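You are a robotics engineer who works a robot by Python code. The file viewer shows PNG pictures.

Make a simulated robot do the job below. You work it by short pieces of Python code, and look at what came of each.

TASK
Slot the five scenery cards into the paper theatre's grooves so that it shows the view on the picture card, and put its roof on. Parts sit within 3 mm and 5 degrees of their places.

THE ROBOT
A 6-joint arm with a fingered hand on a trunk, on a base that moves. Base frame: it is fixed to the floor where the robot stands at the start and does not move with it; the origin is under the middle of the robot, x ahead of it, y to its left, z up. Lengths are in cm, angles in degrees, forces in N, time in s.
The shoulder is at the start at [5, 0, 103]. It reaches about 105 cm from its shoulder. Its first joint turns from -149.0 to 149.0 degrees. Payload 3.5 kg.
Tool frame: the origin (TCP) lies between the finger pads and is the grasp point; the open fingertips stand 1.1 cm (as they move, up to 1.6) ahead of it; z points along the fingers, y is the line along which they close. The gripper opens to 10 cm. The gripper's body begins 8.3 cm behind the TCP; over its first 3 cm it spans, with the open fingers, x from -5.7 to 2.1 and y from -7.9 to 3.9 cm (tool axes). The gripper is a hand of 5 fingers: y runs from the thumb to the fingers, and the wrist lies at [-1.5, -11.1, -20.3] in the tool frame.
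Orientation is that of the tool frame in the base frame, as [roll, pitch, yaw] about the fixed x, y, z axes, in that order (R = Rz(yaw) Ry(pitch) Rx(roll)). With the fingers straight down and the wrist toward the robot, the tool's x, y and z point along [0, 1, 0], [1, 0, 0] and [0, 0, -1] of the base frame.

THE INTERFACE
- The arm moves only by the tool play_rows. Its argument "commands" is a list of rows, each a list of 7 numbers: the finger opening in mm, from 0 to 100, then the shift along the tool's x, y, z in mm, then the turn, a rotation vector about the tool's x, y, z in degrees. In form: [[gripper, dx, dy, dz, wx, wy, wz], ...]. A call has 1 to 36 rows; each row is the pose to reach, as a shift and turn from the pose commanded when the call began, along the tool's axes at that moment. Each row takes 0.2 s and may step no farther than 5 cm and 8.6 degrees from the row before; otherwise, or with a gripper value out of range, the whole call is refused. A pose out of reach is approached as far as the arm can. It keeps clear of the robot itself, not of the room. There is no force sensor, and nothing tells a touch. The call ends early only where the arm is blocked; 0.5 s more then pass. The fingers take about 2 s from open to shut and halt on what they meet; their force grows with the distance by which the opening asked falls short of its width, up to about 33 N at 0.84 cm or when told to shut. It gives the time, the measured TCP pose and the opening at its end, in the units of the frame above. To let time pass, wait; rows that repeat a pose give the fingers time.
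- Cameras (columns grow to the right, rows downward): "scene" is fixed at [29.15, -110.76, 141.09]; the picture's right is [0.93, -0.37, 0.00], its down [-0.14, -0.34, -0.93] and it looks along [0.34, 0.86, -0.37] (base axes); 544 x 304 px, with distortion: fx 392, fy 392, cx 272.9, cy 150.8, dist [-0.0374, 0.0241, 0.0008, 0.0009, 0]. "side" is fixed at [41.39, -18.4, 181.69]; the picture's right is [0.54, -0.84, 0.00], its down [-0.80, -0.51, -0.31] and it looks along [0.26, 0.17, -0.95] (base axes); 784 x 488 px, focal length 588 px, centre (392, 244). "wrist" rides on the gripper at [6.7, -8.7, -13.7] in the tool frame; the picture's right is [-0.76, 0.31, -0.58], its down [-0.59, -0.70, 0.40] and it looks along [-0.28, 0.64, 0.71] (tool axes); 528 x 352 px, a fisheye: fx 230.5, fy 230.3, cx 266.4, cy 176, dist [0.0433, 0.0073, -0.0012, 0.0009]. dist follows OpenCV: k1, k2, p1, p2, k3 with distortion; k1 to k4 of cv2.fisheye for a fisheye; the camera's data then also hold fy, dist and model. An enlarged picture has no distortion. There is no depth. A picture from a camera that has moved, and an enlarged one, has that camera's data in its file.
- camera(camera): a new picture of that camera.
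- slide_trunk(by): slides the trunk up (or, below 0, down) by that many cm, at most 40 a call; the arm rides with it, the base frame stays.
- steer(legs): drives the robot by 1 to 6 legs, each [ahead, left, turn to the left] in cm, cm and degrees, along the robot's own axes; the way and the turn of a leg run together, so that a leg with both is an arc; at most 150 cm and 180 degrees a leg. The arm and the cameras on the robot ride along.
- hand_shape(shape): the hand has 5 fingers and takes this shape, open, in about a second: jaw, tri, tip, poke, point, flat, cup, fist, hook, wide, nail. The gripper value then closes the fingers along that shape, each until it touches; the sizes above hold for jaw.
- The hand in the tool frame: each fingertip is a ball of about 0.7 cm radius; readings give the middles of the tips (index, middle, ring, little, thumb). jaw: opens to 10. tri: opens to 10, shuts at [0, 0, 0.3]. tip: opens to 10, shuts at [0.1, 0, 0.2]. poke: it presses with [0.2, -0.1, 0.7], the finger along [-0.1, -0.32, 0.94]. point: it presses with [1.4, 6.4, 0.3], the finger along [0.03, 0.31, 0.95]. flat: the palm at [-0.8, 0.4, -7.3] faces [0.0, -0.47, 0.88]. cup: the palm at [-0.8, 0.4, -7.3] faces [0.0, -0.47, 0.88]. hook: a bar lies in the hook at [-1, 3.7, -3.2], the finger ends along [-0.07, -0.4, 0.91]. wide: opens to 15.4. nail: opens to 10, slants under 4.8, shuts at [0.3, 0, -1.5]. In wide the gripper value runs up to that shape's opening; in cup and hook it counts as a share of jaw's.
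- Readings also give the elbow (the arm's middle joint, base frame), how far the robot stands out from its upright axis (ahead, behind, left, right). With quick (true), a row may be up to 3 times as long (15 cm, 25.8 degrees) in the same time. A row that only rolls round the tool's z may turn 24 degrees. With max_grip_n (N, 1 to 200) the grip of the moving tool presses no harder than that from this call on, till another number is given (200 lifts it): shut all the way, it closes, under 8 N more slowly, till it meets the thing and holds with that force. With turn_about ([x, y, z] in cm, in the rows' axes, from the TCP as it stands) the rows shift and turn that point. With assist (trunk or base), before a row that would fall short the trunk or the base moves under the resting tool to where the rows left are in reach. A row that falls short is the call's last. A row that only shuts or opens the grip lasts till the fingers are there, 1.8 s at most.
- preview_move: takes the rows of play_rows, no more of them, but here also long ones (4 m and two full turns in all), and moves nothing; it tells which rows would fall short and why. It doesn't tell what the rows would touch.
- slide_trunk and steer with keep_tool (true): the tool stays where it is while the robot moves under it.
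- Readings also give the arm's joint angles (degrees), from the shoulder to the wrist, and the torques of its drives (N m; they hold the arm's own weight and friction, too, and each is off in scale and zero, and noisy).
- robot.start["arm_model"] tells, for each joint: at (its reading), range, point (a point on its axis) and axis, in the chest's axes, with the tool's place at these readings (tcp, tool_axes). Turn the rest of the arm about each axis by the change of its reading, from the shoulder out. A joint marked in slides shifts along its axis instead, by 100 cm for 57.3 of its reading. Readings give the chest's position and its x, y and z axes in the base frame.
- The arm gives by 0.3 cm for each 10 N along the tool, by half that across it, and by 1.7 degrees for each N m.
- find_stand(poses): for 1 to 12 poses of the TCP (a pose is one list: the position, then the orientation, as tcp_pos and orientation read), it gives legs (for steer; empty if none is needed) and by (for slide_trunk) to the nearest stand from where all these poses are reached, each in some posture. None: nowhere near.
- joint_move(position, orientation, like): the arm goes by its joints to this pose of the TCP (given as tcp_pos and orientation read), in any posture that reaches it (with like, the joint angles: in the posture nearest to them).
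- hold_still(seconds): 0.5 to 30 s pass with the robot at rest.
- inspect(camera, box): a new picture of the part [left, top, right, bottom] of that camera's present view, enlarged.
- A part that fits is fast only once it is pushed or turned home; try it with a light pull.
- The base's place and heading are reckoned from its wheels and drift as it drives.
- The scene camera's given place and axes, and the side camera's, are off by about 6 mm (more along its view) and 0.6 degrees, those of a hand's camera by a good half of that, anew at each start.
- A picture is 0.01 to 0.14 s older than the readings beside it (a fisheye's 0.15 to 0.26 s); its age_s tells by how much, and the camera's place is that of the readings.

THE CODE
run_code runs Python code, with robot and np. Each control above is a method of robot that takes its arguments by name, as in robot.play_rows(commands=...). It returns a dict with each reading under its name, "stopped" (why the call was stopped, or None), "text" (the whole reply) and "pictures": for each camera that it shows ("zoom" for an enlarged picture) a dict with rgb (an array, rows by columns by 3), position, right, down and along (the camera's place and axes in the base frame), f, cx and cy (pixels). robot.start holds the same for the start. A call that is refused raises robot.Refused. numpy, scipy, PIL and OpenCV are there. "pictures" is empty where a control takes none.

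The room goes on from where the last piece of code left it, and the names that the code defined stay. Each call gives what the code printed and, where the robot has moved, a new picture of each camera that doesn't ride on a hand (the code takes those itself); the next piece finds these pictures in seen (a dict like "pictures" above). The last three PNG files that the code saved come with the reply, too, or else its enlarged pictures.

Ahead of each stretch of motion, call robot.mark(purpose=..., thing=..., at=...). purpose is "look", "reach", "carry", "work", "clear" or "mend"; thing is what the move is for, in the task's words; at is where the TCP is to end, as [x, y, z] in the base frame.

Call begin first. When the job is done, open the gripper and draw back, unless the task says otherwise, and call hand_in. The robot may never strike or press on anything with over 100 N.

Request:
begin()

```text
The code runs in /workdir/runs/start0.
time: 0.0
tcp_pos: [64.13, 37.92, 113.15]
orientation: [-180.0, 0.0, 90.0]
grip_width: 9.99
shape: jaw
fingertips: [[0.54, 5.46, -0.09], [-1.14, 5.64, 0.43], [-2.85, 5.76, -0.05], [-4.29, 5.25, -2.03], [0.04, -5.82, 0.3]]
joint angles: [-38.1, 117.9, 0.0, 10.5, -22.2, -86.8, 33.2]
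joint torques: [1.38, 14.68, -1.35, 12.83, -0.31, 0.89, -0.05]
elbow: [44.22, 30.73, 129.36]
trunk travel left (down, up): [-52.5, 18.5]
robot x, y, heading: [0.18, 0.41, -0.0]
stands out: [71.1, 31.0, 46.4, 31.0]
chest position: [1.39, 0.02, 103.1]
chest axes: [[0.9999, 0.0, -0.0133], [0.0, 1.0, -0.0015], [0.0133, 0.0015, 0.9999]]
at 0 s; pictures: scene, side
```

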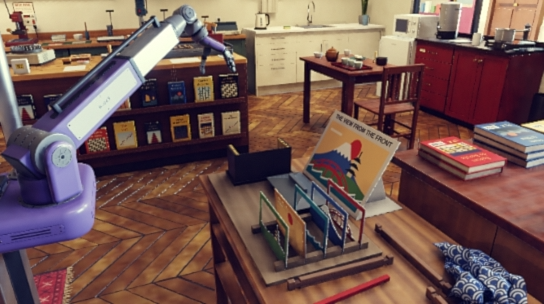

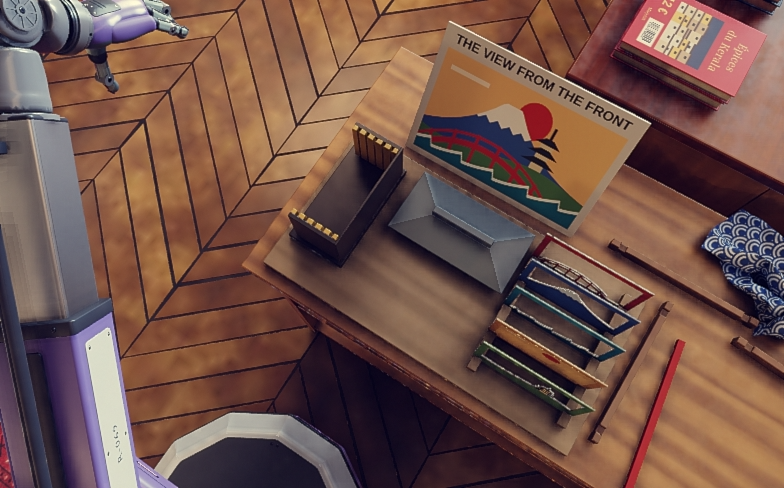

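```python
import json
print({k:(v if k not in('pictures','text') else None) for k,v in robot.start.items()})
for k,p in robot.start['pictures'].items():
    print(k,{a:b for a,b in p.items() if a!='rgb'})
from PIL import Image
def zoom(cam,box,name=None):
    r=robot.inspect(camera=cam,box=box)
    p=r['pictures']['zoom']
    if name: Image.fromarray(p['rgb']).save(name+'.png')
    return p
z1=zoom('side',[400,10,660,240],'z1')
z2=zoom('side',[270,110,430,280],'z2')
z3=zoom('side',[455,220,675,440],'z3')
print({a:b for a,b in z1.items() if a!='rgb'}, z1['rgb'].shape)
```

```text
{'stopped': None, 'text': None, 'time': 0.0, 'tcp_pos': [64.13, 37.92, 113.15], 'orientation': [-180.0, 0.0, 90.0], 'grip_width': 9.99, 'shape': 'jaw', 'fingertips': [[0.54, 5.46, -0.09], [-1.14, 5.64, 0.43], [-2.85, 5.76, -0.05], [-4.29, 5.25, -2.03], [0.04, -5.82, 0.3]], 'joint angles': [-38.1, 117.9, 0.0, 10.5, -22.2, -86.8, 33.2], 'joint torques': [1.38, 14.68, -1.35, 12.83, -0.31, 0.89, -0.05], 'elbow': [44.22, 30.73, 129.36], 'trunk travel left (down, up)': [-52.5, 18.5], 'robot x, y, heading': [0.18, 0.41, -0.0], 'stands out': [71.1, 31.0, 46.4, 31.0], 'chest position': [1.39, 0.02, 103.1], 'chest axes': [[0.9999, 0.0, -0.0133], [0.0, 1.0, -0.0015], [0.0133, 0.0015, 0.9999]], 'pictures': None, 'arm_model': {'at': [-38.12, 117.86, 0.0, 10.54, -22.17, -86.79, 33.19], 'range': [[-147.0, 147.0], [38.0, 138.0], [0.0, 0.0], [0.0, 19.0], [-164.0, 164.0], [-115.0, 115.0], [-172.0, 172.0]], 'point': [[3.81, -0.14, -13.06], [3.64, -0.16, -0.06], [28.45, 19.46, 17.12], [42.51, 30.58, 26.86], [42.51, 30.58, 26.86], [49.4, 36.03, 31.63], [53.44, 36.04, 26.54]], 'axis': [[0.0133, 0.0015, -0.9999], [0.6173, -0.7867, 0.007], [0.0, 0.0, 0.0], [0.6893, 0.545, 0.4773], [0.6893, 0.545, 0.4773], [0.4285, -0.8379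, 0.3381], [0.6219, 0.0021, -0.7831]], 'slides': [False, False, False, True, False, False, False], 'tcp': [61.03, 37.58, 11.63], 'tool_axes': [[0.0003, 1.0, 0.0028], [0.9997, -0.0003, 0.0254], [0.0254, 0.0028, -0.9997]]}}
scene {'position': array([  29.15, -110.76,  141.09]), 'right': array([ 0.9305, -0.3663,  0.    ]), 'down': array([-0.1352, -0.3435, -0.9294]), 'along': array([ 0.3404,  0.8648, -0.3692]), 'f': 392.0, 'cx': 272.9, 'cy': 150.8, 'fy': 392.0, 'dist': array([-0.0374,  0.0241,  0.0008,  0.0009,  0.    ]), 'model': 'radial', 'age_s': 0.086}
wrist {'position': array([ 55.51,  44.64, 126.84]), 'right': array([ 0.3075, -0.7575,  0.5759]), 'down': array([-0.7042, -0.5882, -0.3977]), 'along': array([ 0.64  , -0.2833, -0.7142]), 'f': 230.5, 'cx': 266.4, 'cy': 176.0, 'fy': 230.3, 'dist': array([ 0.0433,  0.0073, -0.0012,  0.0009]), 'model': 'fisheye', 'age_s': 0.227}
side {'position': array([ 41.39, -18.4 , 181.69]), 'right': array([ 0.5399, -0.8417,  0.    ]), 'down': array([-0.7997, -0.5129, -0.312 ]), 'along': array([ 0.2627,  0.1685, -0.9501]), 'f': 588.1, 'cx': 392.0, 'cy': 244.0, 'age_s': 0.092}
{'position': array([ 41.39, -18.4 , 181.69]), 'right': array([ 0.5399, -0.8417,  0.    ]), 'down': array([-0.7997, -0.5129, -0.312 ]), 'along': array([ 0.2627,  0.1685, -0.9501]), 'f': 1247.8, 'cx': 99.2, 'cy': 496.5, 'age_s': 0.092} (488, 784, 3)
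at 0 s; pictures: z1.png, z2.png, z3.png
```

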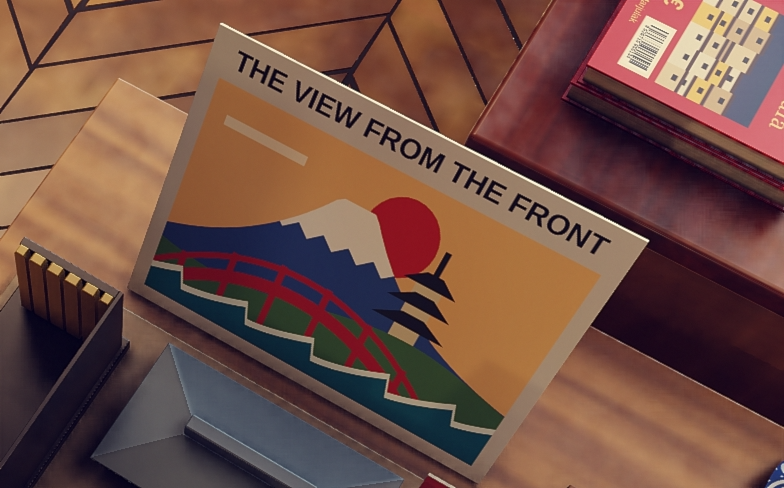

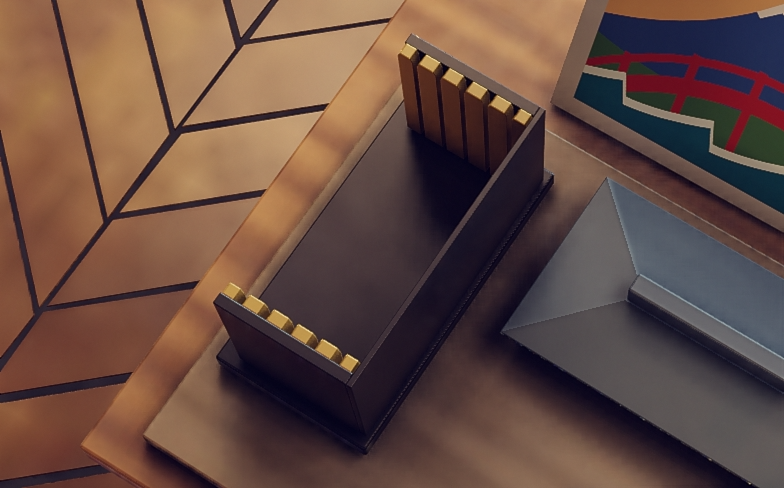

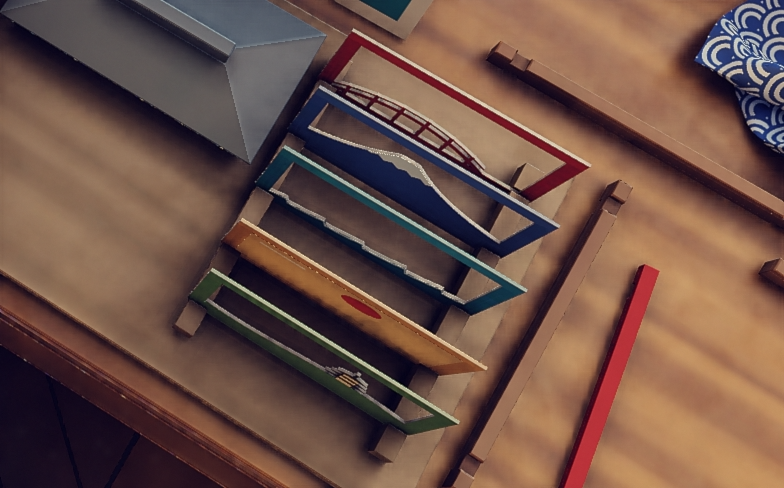

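```python
z4=zoom('scene',[215,125,315,195],'z4')
z5=zoom('scene',[245,165,385,290],'z5')
z6=zoom('scene',[255,100,415,230],'z6')
print(z4['rgb'].shape)
```

```text
(307, 544, 3)
at 0 s; pictures: z4.png, z5.png, z6.png
```

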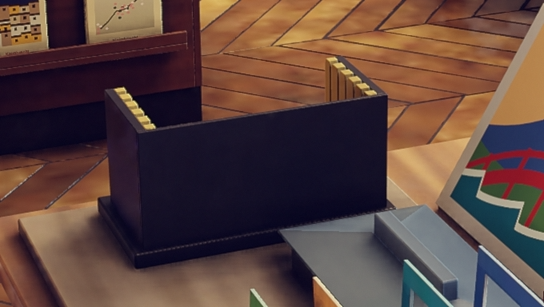

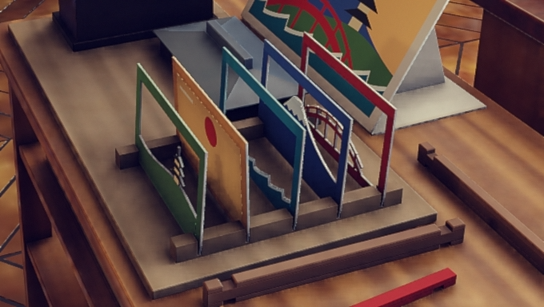

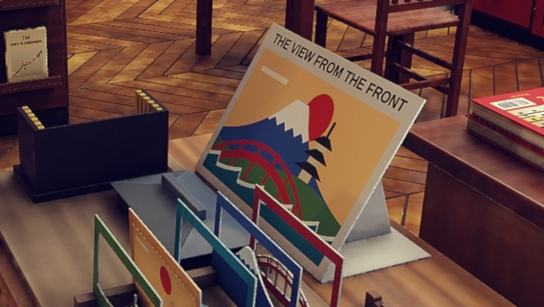

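```python
a=zoom('side',[505,225,660,340],'z1')
b=zoom('side',[465,305,620,420],'z2')
c=zoom('side',[405,60,620,235],'z3')
```

```text
at 0 s; pictures: z1.png, z2.png, z3.png
```

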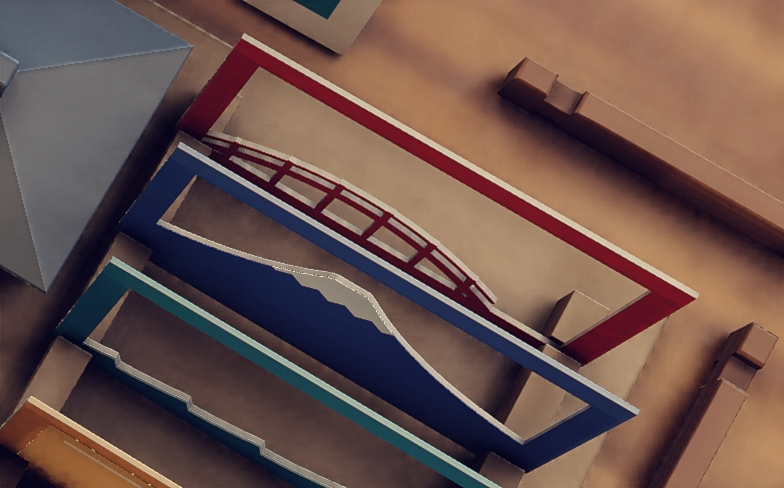

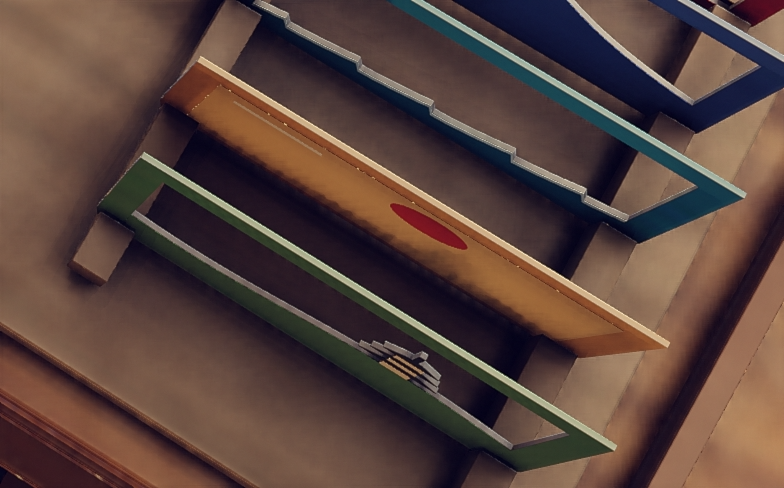

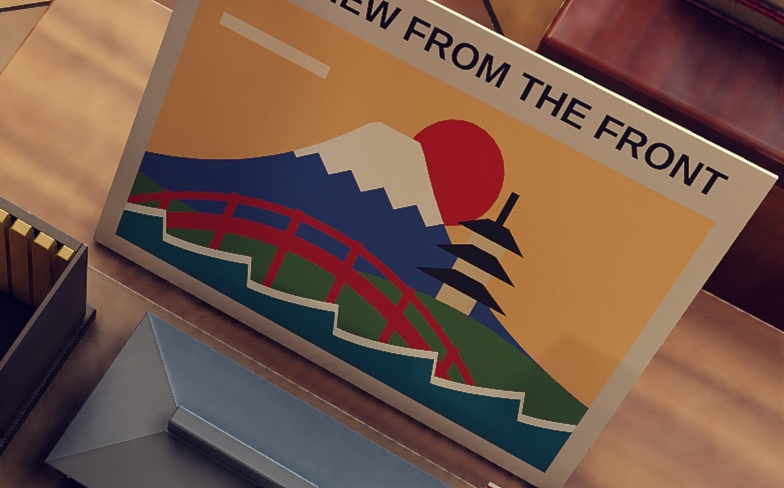

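```python
d=zoom('side',[320,112,450,193],'z4')
e=zoom('side',[255,192,385,273],'z5')
f=zoom('side',[370,165,560,295],'z6')
```

```text
at 0 s; pictures: z4.png, z5.png, z6.png
```

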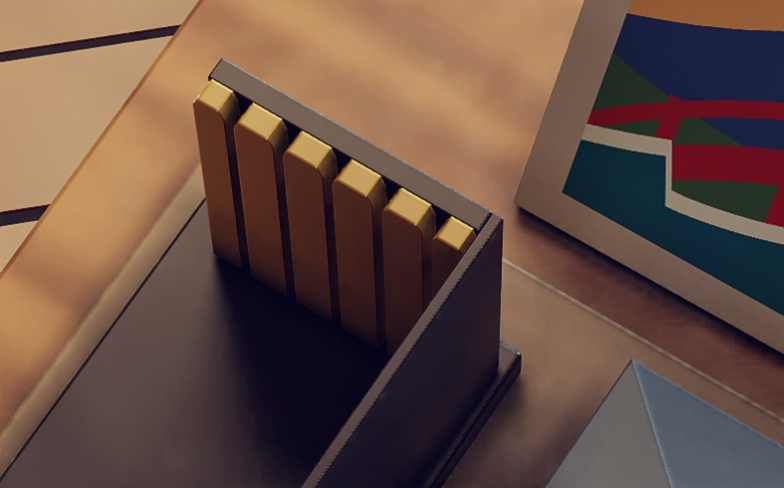

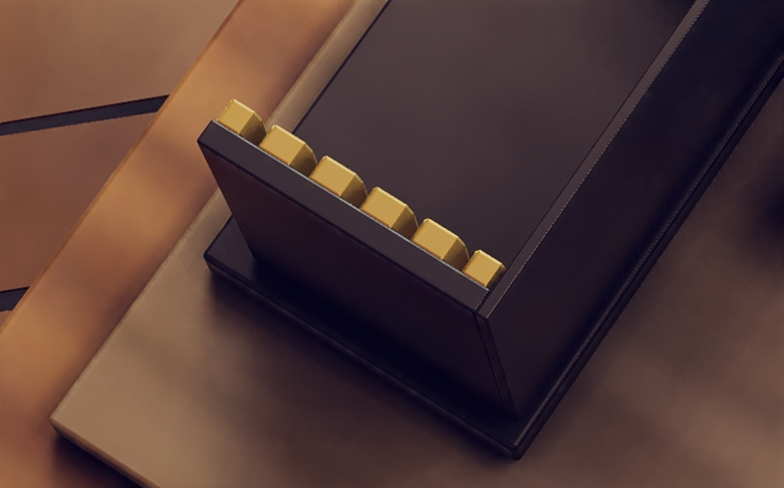

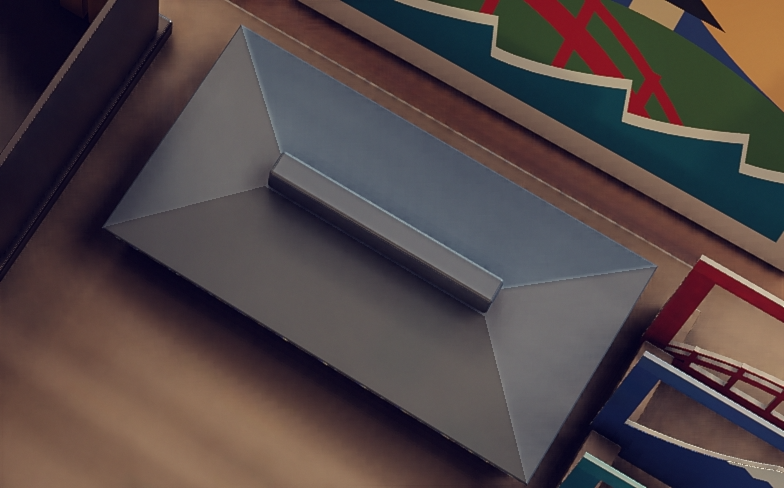

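```python
import cv2
np.set_printoptions(precision=2,suppress=True,linewidth=150)
def ray(p,u,v):
    m=p.get('model')
    if m=='fisheye':
        K=np.array([[p['f'],0,p['cx']],[0,p['fy'],p['cy']],[0,0,1.]])
        x,y=cv2.fisheye.undistortPoints(np.array([[[u,v]]],float),K,np.array(p['dist'],float))[0,0]
    elif m=='radial':
        K=np.array([[p['f'],0,p['cx']],[0,p['fy'],p['cy']],[0,0,1.]])
        x,y=cv2.undistortPoints(np.array([[[u,v]]],float),K,np.array(p['dist'],float))[0,0]
    else:
        x,y=(u-p['cx'])/p['f'],(v-p['cy'])/p['f']
    d=x*np.array(p['right'])+y*np.array(p['down'])+np.array(p['along'])
    return np.array(p['position'],float),d/np.linalg.norm(d)
def tri(*obs):
    A=np.zeros((3,3));B=np.zeros(3);rs=[]
    for p,u,v in obs:
        o,d=ray(p,u,v);M=np.eye(3)-np.outer(d,d);A+=M;B+=M@o;rs.append((o,M))
    X=np.linalg.solve(A,B)
    return X,[round(float(np.linalg.norm(M@(X-o))),2) for o,M in rs]
def onz(p,u,v,z):
    o,d=ray(p,u,v);return o+d*(z-o[2])/d[2]
S={'a':a,'b':b,'c':c,'d':d,'e':e,'f':f,'z4':z4,'z5':z5,'z6':z6}
pts={
'th_nf':[(z4,106,90),(e,198,141)],
'th_nb':[(z4,137,133),(e,485,320)],
'th_fb':[(z4,387,96),(d,503,217)],
'th_ff':[(z4,339,57),(d,221,59)],
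'base_nb':[(z4,135,256),(e,516,449)],
'base_nf':[(z4,98,198),(e,205,256)],
'board_nl':[(z4,19,219),(e,51,421)],
'gL':[(z5,139,63),(b,143,155)],'gR':[(z5,207,152),(b,615,448)],
'oL':[(z5,174,57),(b,201,59)],'oR':[(z5,247,141),(b,668,345)],
'tL':[(z5,223,47),(a,113,259)],'tR':[(z5,305,130),(b,745,196)],
'bL':[(z5,266,40),(a,181,144)],'bR':[(z5,353,119),(a,639,413)],
'rL':[(z5,304,33),(a,245,35)],'rR':[(z5,396,109),(a,697,296)],
'roof_nl':[(z4,279,230),(f,104,228)],
'ridge_nl':[(z4,375,213),(f,271,174)],
'pic_tl':[(z6,274,24),(z1,222,23)],'pic_tr':[(z6,426,100),(z1,648,240)],
}
P={}
for k,o in pts.items():
    P[k],r=tri(*o);print(k,P[k],r)
print(robot.start['text'])
```

```text
th_nf [61.16 14.4  92.15] [0.04, 0.04]
th_nb [61.08  5.04 92.05] [0.04, 0.04]
th_fb [81.6  5.1 92.1] [0.01, 0.01]
th_ff [81.4  14.51 92.26] [0.03, 0.03]
base_nb [60.46  4.65 82.07] [0.07, 0.07]
base_nf [60.44 15.72 82.26] [0.0, 0.0]
board_nl [54.04 16.99 80.89] [0.01, 0.01]
gL [ 60.42 -22.66  92.48] [0.06, 0.06]
gR [ 60.42 -41.37  92.33] [0.12, 0.12]
oL [ 64.55 -22.69  92.46] [0.07, 0.07]
oR [ 64.51 -41.32  92.54] [0.1, 0.1]
tL [ 70.58 -22.65  92.59] [0.13, 0.13]
tR [ 70.68 -41.37  92.38] [0.11, 0.11]
bL [ 75.93 -22.67  92.5 ] [0.06, 0.06]
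bR [ 75.94 -41.4   92.45] [0.05, 0.05]
rL [ 80.96 -22.63  92.51] [0.12, 0.12]
rR [ 80.99 -41.31  92.46] [0.09, 0.09]
roof_nl [70.96  1.33 83.9 ] [0.02, 0.02]
ridge_nl [76.48 -4.31 86.83] [0.05, 0.05]
pic_tl [100.45   8.26 102.53] [0.1, 0.1]
pic_tr [101.04 -27.06 102.26] [0.06, 0.06]
time: 0.0
tcp_pos: [64.13, 37.92, 113.15]
orientation: [-180.0, 0.0, 90.0]
grip_width: 9.99
shape: jaw
fingertips: [[0.54, 5.46, -0.09], [-1.14, 5.64, 0.43], [-2.85, 5.76, -0.05], [-4.29, 5.25, -2.03], [0.04, -5.82, 0.3]]
joint angles: [-38.1, 117.9, 0.0, 10.5, -22.2, -86.8, 33.2]
joint torques: [1.38, 14.68, -1.35, 12.83, -0.31, 0.89, -0.05]
elbow: [44.22, 30.73, 129.36]
trunk travel left (down, up): [-52.5, 18.5]
robot x, y, heading: [0.18, 0.41, -0.0]
stands out: [71.1, 31.0, 46.4, 31.0]
chest position: [1.39, 0.02, 103.1]
chest axes: [[0.9999, 0.0, -0.0133], [0.0, 1.0, -0.0015], [0.0133, 0.0015, 0.9999]]
at 0 s; pictures: none, as the robot has not moved
```

```python
def proj(p,X):
    X=np.atleast_2d(X)-np.array(p['position'])
    c=np.stack([X@np.array(p['right']),X@np.array(p['down']),X@np.array(p['along'])],1)
    m=p.get('model')
    if m=='fisheye':
        K=np.array([[p['f'],0,p['cx']],[0,p['fy'],p['cy']],[0,0,1.]])
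        return cv2.fisheye.projectPoints(c[None].astype(float),np.zeros(3),np.zeros(3),K,np.array(p['dist'],float))[0].reshape(-1,2)
    if m=='radial':
        K=np.array([[p['f'],0,p['cx']],[0,p['fy'],p['cy']],[0,0,1.]])
        return cv2.projectPoints(c.astype(float),np.zeros(3),np.zeros(3),K,np.array(p['dist'],float))[0].reshape(-1,2)
    return np.stack([p['cx']+p['f']*c[:,0]/c[:,2],p['cy']+p['f']*c[:,1]/c[:,2]],1)
def rect(p,O,U,V,w,h,s=20,gamma=0.75):
    uu,vv=np.meshgrid(np.arange(int(w*s))/s,np.arange(int(h*s))/s)
    X=np.array(O)+uu.reshape(-1,1)*np.array(U)+vv.reshape(-1,1)*np.array(V)
    q=proj(p,X).astype(np.float32)
    im=cv2.remap(p['rgb'],q[:,0].reshape(uu.shape),q[:,1].reshape(uu.shape),cv2.INTER_CUBIC)
    return (255*(im/255.)**gamma).astype(np.uint8)
cx={'green':60.42,'orange':64.53,'teal':70.63,'blue':75.93,'red':80.97}
rows=[]
for k,x in cx.items():
    ps=b if k in('green','orange','teal') else a
    r1=rect(ps,[x-0.12,-22,93],[0,-1,0],[0,0,-1],20,13)
    r2=rect(z5,[x-0.12,-22,93],[0,-1,0],[0,0,-1],20,13)
    rows.append(np.hstack([r1,r2]))
Image.fromarray(np.vstack(rows)).save('r1.png')
bl,_=tri((z6,196,163),(z1,128,290)); print(bl,_)
U=P['pic_tr']-P['pic_tl'];w=np.linalg.norm(U);U/=w
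V=bl-P['pic_tl'];h=np.linalg.norm(V);V/=h
Image.fromarray(rect(z1,P['pic_tl'],U,V,w,h,s=22)).save('r2.png')
```

```text
[87.25  7.61 81.52] [0.4, 0.4]
at 0 s; pictures: r1.png, r2.png
```

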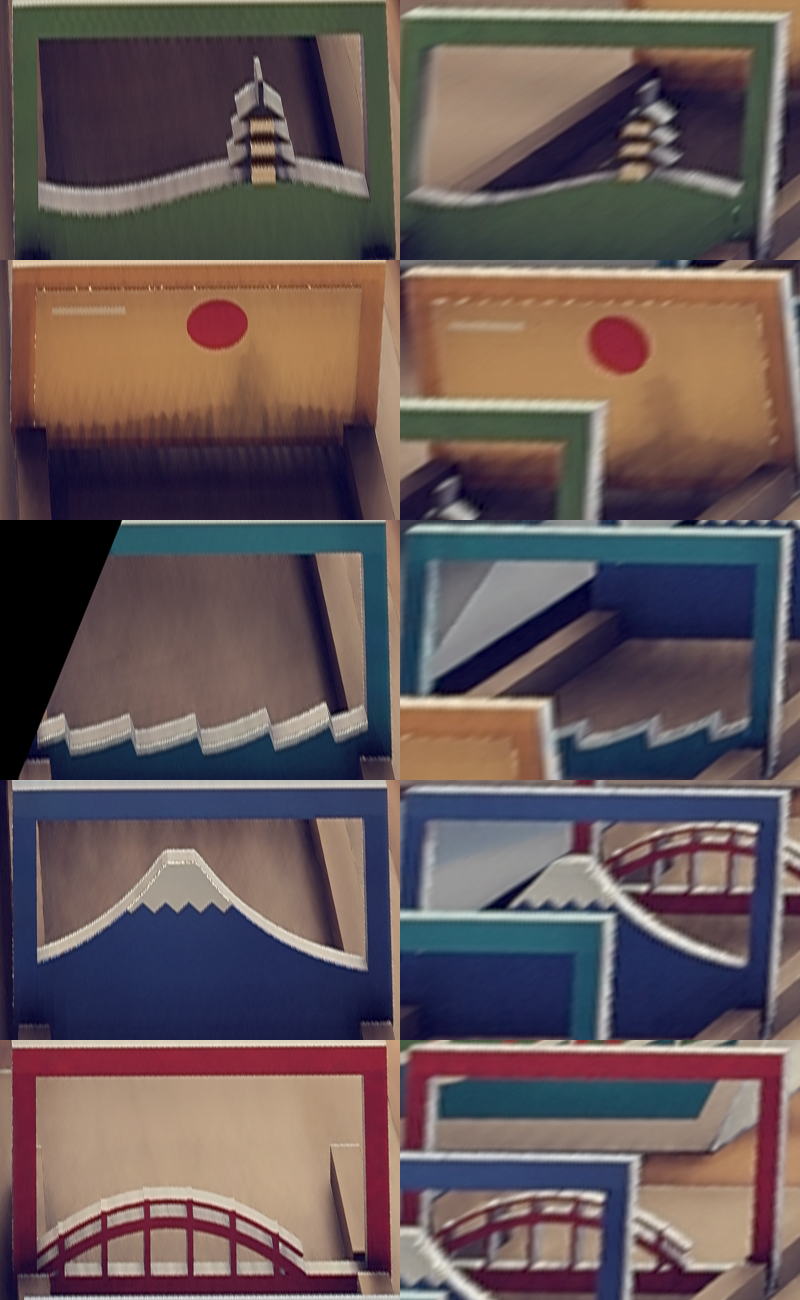

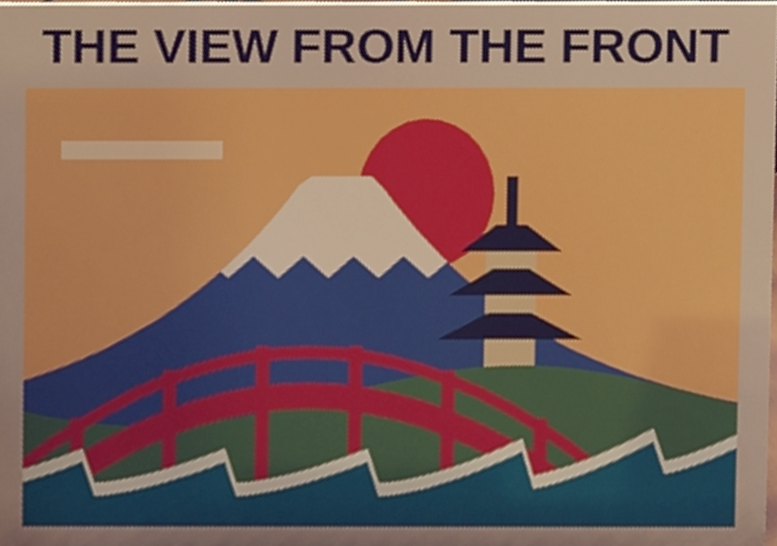

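```python
def show(p,name,g=0.7,s=1):
    im=(255*(p['rgb']/255.)**g).astype(np.uint8)
    im=Image.fromarray(im)
    if s!=1: im=im.resize((int(im.width*s),int(im.height*s)),Image.BICUBIC)
    im.save(name+'.png')
k1=zoom('scene',[268,222,358,273]);show(k1,'z1',s=2)
k2=zoom('scene',[285,200,375,251]);show(k2,'z2',s=2)
k3=zoom('side',[520,355,650,436]);show(k3,'z3',s=1.5)
```

```text
at 0 s; pictures: z1.png, z2.png, z3.png
```

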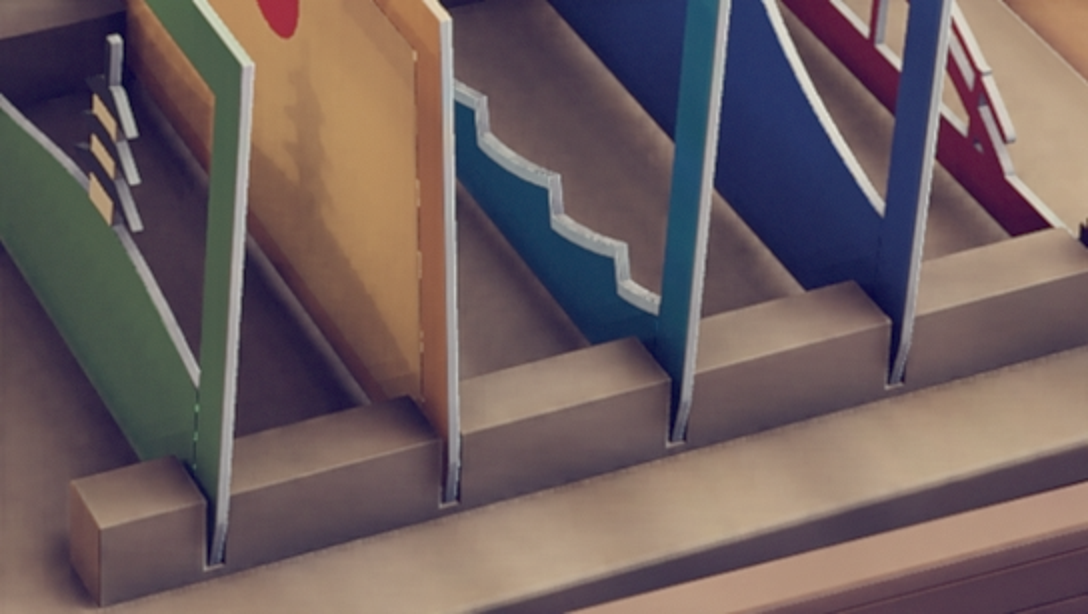

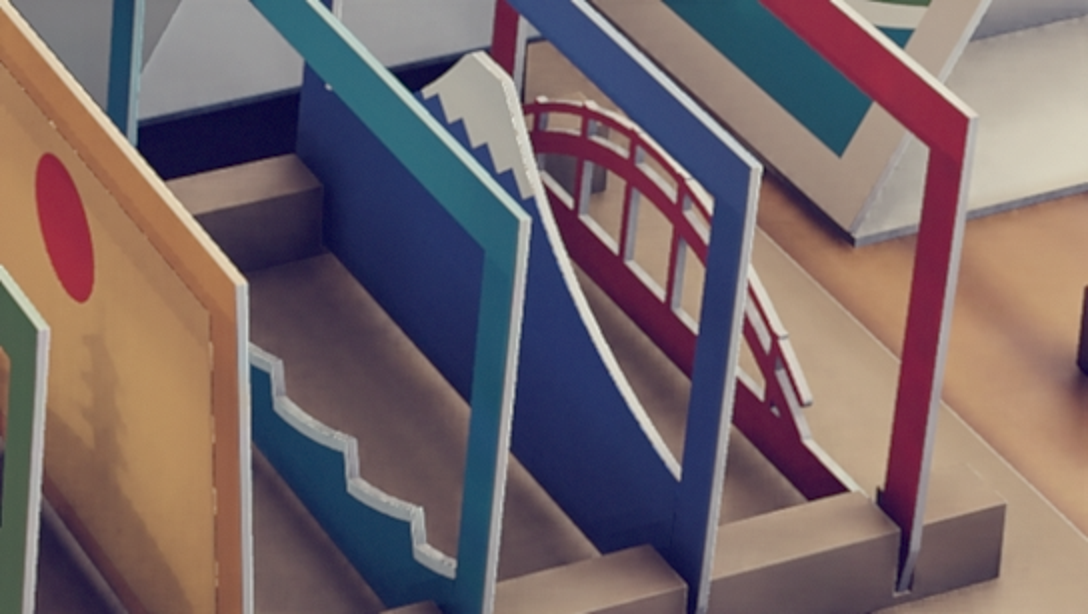

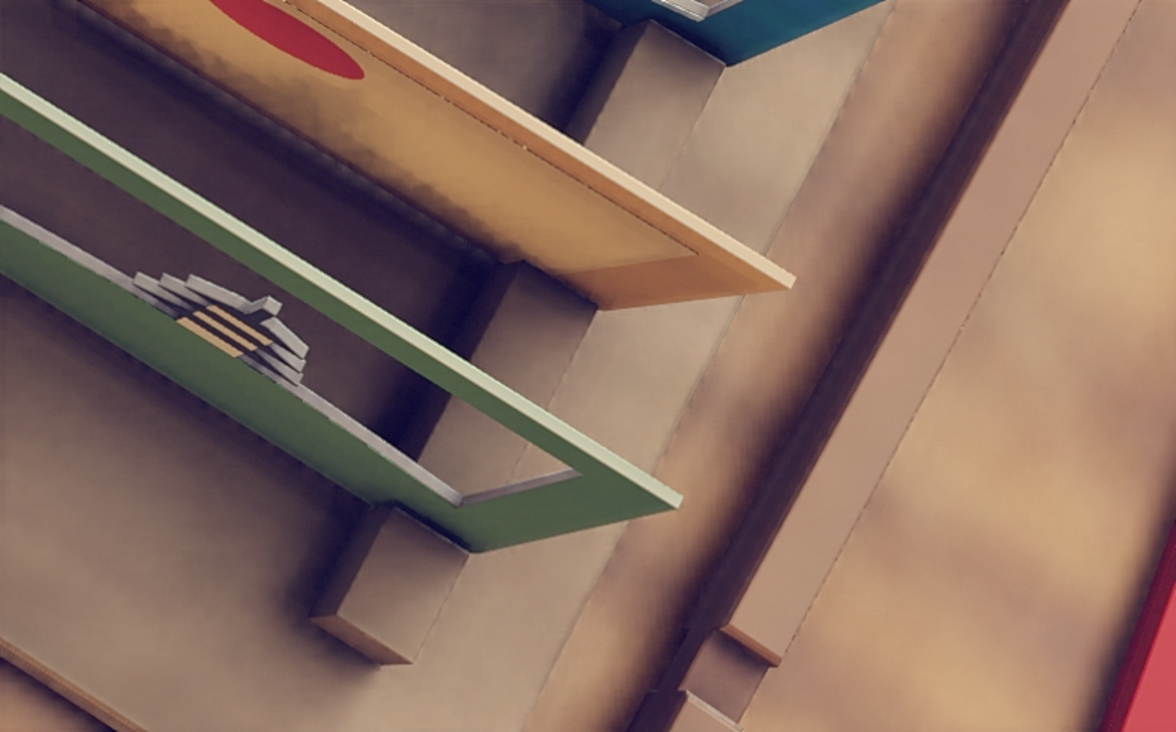

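```python
X,r=tri((k1,100/2,528/2),(k3,412/1.5,662/1.5));print('rail top corner',X,r)
X2,r=tri((k1,70/2,481/2),(k3,312/1.5,620/1.5));print('rail top corner2',X2,r)
def onax(p,u,v,ax,val):
    o,d=ray(p,u,v);return o+d*(val-o[ax])/d[ax]
print('rail bottom',onax(k1,50,302,1,X[1]))
for uv in [(206,569),(225,565),(440,506),(459,502),(667,446),(686,442),(887,387),(905,383)]:
    print(onax(k1,uv[0]/2,uv[1]/2,1,X[1]))
G,r=tri((k1,248/2,66/2),(k3,682/1.5,500/1.5));print('green top',G,r)
for uv in [(242,68),(253,66),(221,523),(441,22),(452,20),(452,463),(686,400),(904,345)]:
    print(uv,onax(k1,uv[0]/2,uv[1]/2,1,G[1]))
# theatre top views rectified
d2=zoom('side',[335,112,425,168]);e2=zoom('side',[270,195,360,251])
ims=[rect(d2,[83.5,16,92.1],[0,-1,0],[-1,0,0],12,5,s=80),rect(e2,[64,16,92.1],[0,-1,0],[-1,0,0],12,5,s=80)]
Image.fromarray(np.vstack(ims)).save('r1.png')
t1=zoom('scene',[210,135,300,186]);show(t1,'z1',g=0.5,s=2)
t2=zoom('scene',[260,160,350,211]);show(t2,'z2',g=0.5,s=2)
```

```text
rail top corner [ 57.49 -41.18  82.28] [0.17, 0.17]
rail top corner2 [ 57.37 -39.42  82.12] [0.01, 0.01]
rail bottom [ 57.32 -41.18  80.46]
[ 59.58 -41.18  80.64]
[ 59.99 -41.18  80.61]
[ 64.72 -41.18  80.7 ]
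[ 65.14 -41.18  80.67]
[ 69.88 -41.18  80.73]
[ 70.33 -41.18  80.7 ]
[ 75.07 -41.18  80.78]
[ 75.51 -41.18  80.76]
green top [ 60.42 -41.39  92.27] [0.2, 0.2]
(242, 68) [ 60.09 -41.39  92.24]
(253, 66) [ 60.31 -41.39  92.23]
(221, 523) [ 59.8  -41.39  81.84]
(441, 22) [ 64.25 -41.39  92.29]
(452, 20) [ 64.49 -41.39  92.28]
(452, 463) [ 64.84 -41.39  81.87]
(686, 400) [ 70.14 -41.39  81.94]
(904, 345) [ 75.27 -41.39  81.93]
at 0 s; pictures: r1.png, z1.png, z2.png
```

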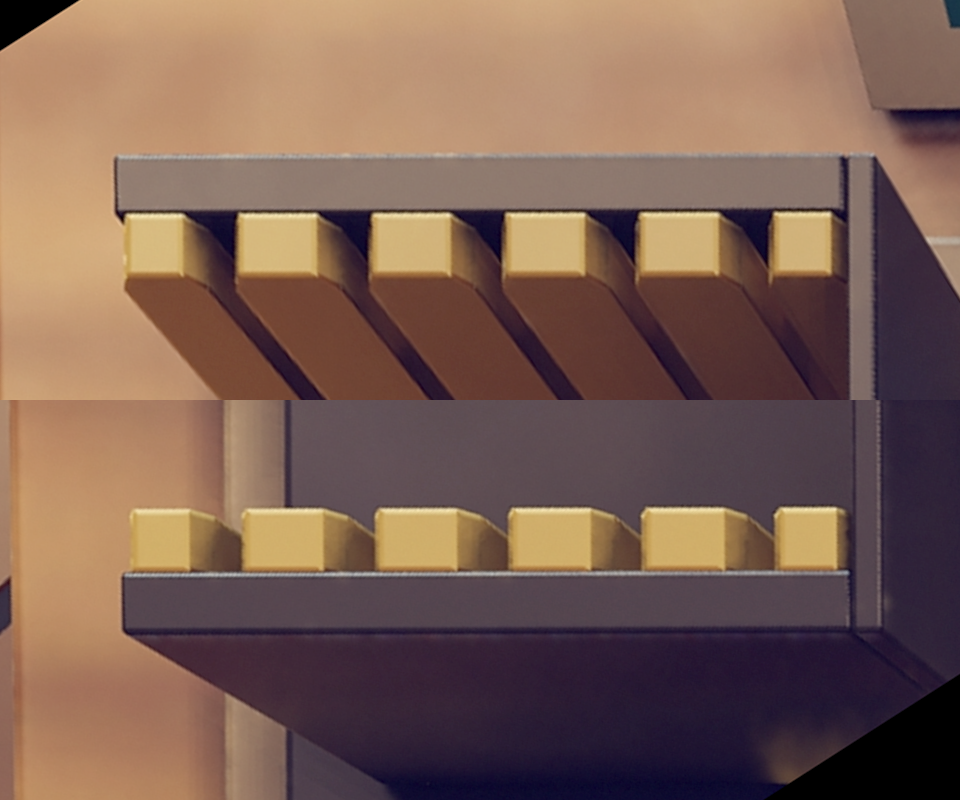

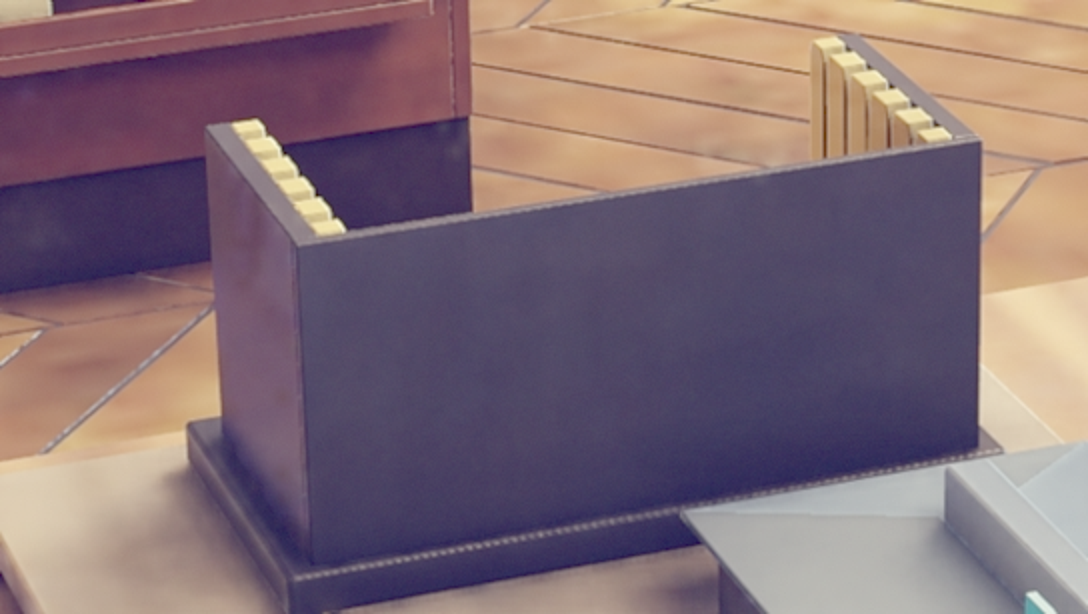

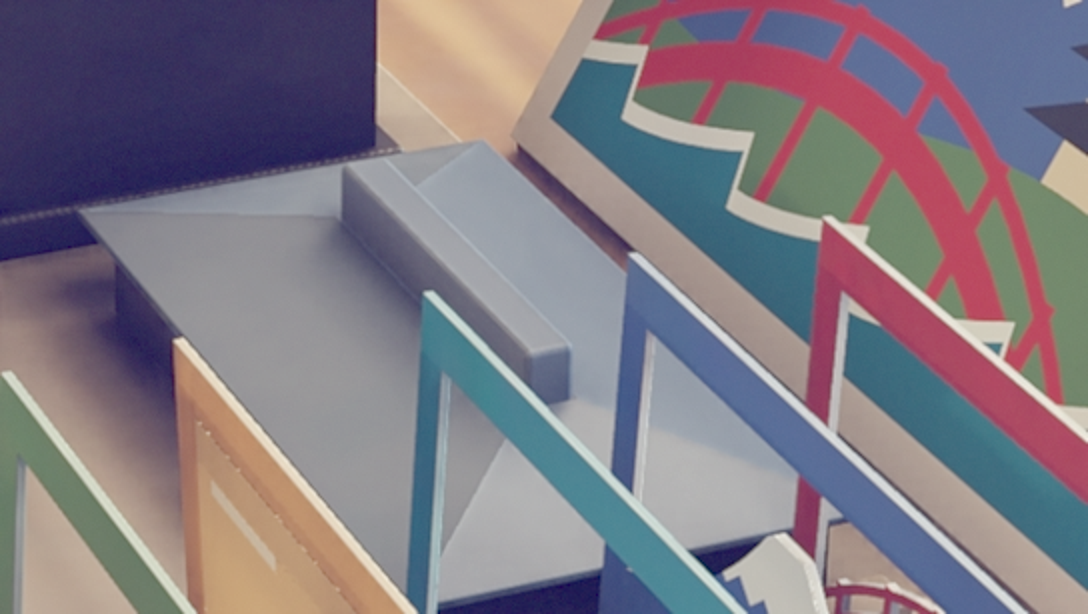

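```python
h1=zoom('side',[70,0,220,100]);show(h1,'z1',s=1.3)
h2=zoom('scene',[165,15,265,85]);show(h2,'z2',s=2)
w0=robot.camera(camera='wrist')['pictures']['wrist'];show(w0,'z3',g=0.9,s=2)
from scipy.spatial.transform import Rotation as Rot
def Rof(o): return Rot.from_euler('xyz',o,degrees=True).as_matrix()
st=robot.start
T=np.array(st['tcp_pos'])+np.array(st['fingertips'])@Rof(st['orientation']).T
print(T);print(proj(h1,T)*1.3);print(proj(h2,T)*2);print(proj(w0,T)*2)
for uv in [(104,228),(242,26),(656,267),(527,485)]: print(onz(f,*uv,83.9))
for uv in [(271,174),(284,152),(504,279),(492,302)]: print(onz(f,*uv,86.85))
```

```text
[[ 69.59  38.46 113.24]
 [ 69.77  36.78 112.72]
 [ 69.89  35.07 113.2 ]
 [ 69.38  33.63 115.18]
 [ 58.31  37.96 112.85]]
[[592.2  166.99]
 [665.39 211.22]
 [721.86 228.42]
 [727.35 215.73]
 [275.54 562.34]]
[[671.44 501.16]
 [685.93 518.89]
 [698.69 514.56]
 [694.82 475.62]
 [426.25 529.1 ]]
[[559.3  332.43]
 [580.12 356.22]
 [613.27 371.54]
 [663.14 381.76]
 [466.6  584.92]]
[70.94  1.33 83.9 ]
[83.33  1.34 83.9 ]
[ 83.26 -21.47  83.9 ]
[ 70.87 -21.52  83.9 ]
[76.42 -4.3  86.85]
[77.67 -4.24 86.85]
[ 77.77 -15.86  86.85]
[ 76.52 -15.94  86.85]
at 0 s; pictures: z1.png, z2.png, z3.png
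```

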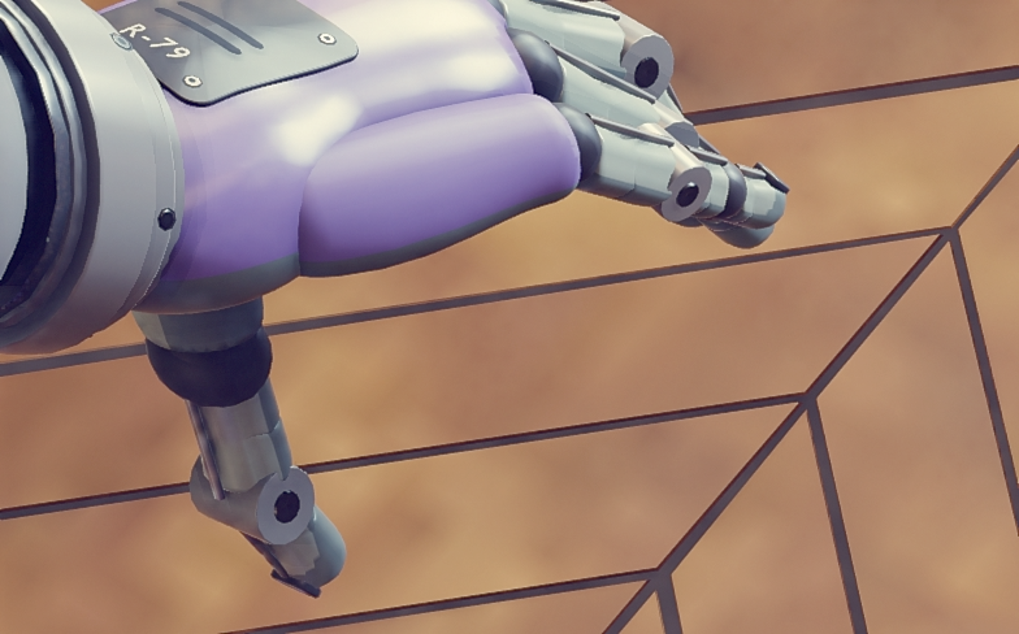

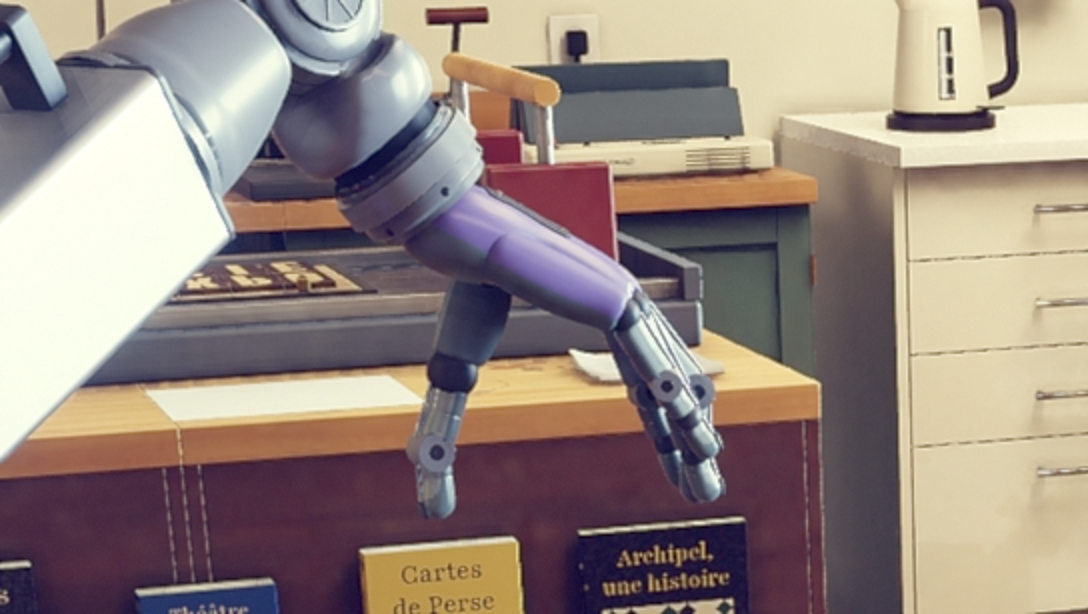

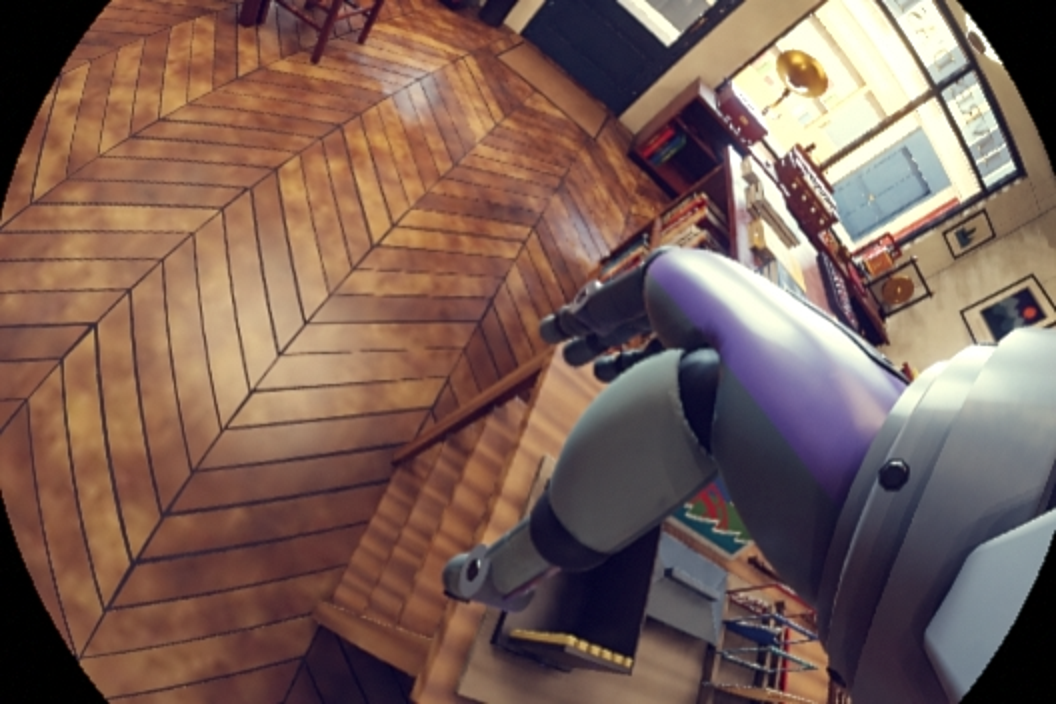

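```python
X,r=tri((h1,317/1.3,558/1.3),(h2,437/2,500/2));print(X,r,T[4]-X)
cmd={'p':np.array(st['tcp_pos'],float),'R':Rof(st['orientation']),'g':100.}
def Ry(yaw): return Rof([180,0,yaw])
def row(p,R,g):
    return [float(g)]+[float(x) for x in cmd['R'].T@(np.array(p)-cmd['p'])*10]+[float(x) for x in Rot.from_matrix(cmd['R'].T@R).as_rotvec(degrees=True)]
def prev(ps):
    r=robot.preview_move(commands=[row(p,Ry(y),30) for p,y in ps]);print(r['text'])
prev([([64.5,-32,100],90),([64.5,-32,92],90),([64.5,-32,107],90),([71.3,6.6,107],0),([71.3,6.6,93],0)])
prev([([60.4,-32,100],90),([60.4,-32,92],90),([60.4,-32,107],90),([71.3,13.3,107],0),([71.3,13.3,93],0)])
prev([([81,-32,100],90),([81,-32,92],90),([81,-32,107],90),([71.3,13.3,107],0),([77,-10,100],90),([77,-10,86],90),([77,-10,102],90),([71.3,10,102],0)])
wz=zoom('wrist',[220,260,360,352]);show(wz,'z1',s=2)
```

```text
[ 58.47  36.   114.44] [0.0, 0.0] [-0.16  1.96 -1.59]
every row is in reach
fingertips at the last pose, as now bent (base frame): [[71.7, 1.0, 92.9], [70.0, 0.8, 92.5], [68.3, 0.8, 92.9], [66.8, 1.2, 95.0], [71.1, 12.3, 92.6]]
would fall short: row 4 (row 4: joint 5 at its end (1 is at the shoulder); short by 1.5 cm and 3.0 degrees; another posture of the arm reaches the last pose; with assist the robot looks for a place from which the rows are in reach)
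fingertips at the last pose, as now bent (base frame): [[71.7, 7.7, 92.9], [70.0, 7.5, 92.5], [68.3, 7.5, 92.9], [66.8, 7.9, 95.0], [71.1, 19.0, 92.6]]
would fall short: row 4 (row 4: joint 5 at its end (1 is at the shoulder); short by 1.2 cm and 3.0 degrees; another posture of the arm reaches the last pose; with assist the robot looks for a place from which the rows are in reach)
fingertips at the last pose, as now bent (base frame): [[71.7, 4.4, 101.9], [70.0, 4.2, 101.5], [68.3, 4.2, 101.9], [66.8, 4.6, 104.0], [71.1, 15.7, 101.6]]
at 0 s; pictures: scene, side, z1.png
```

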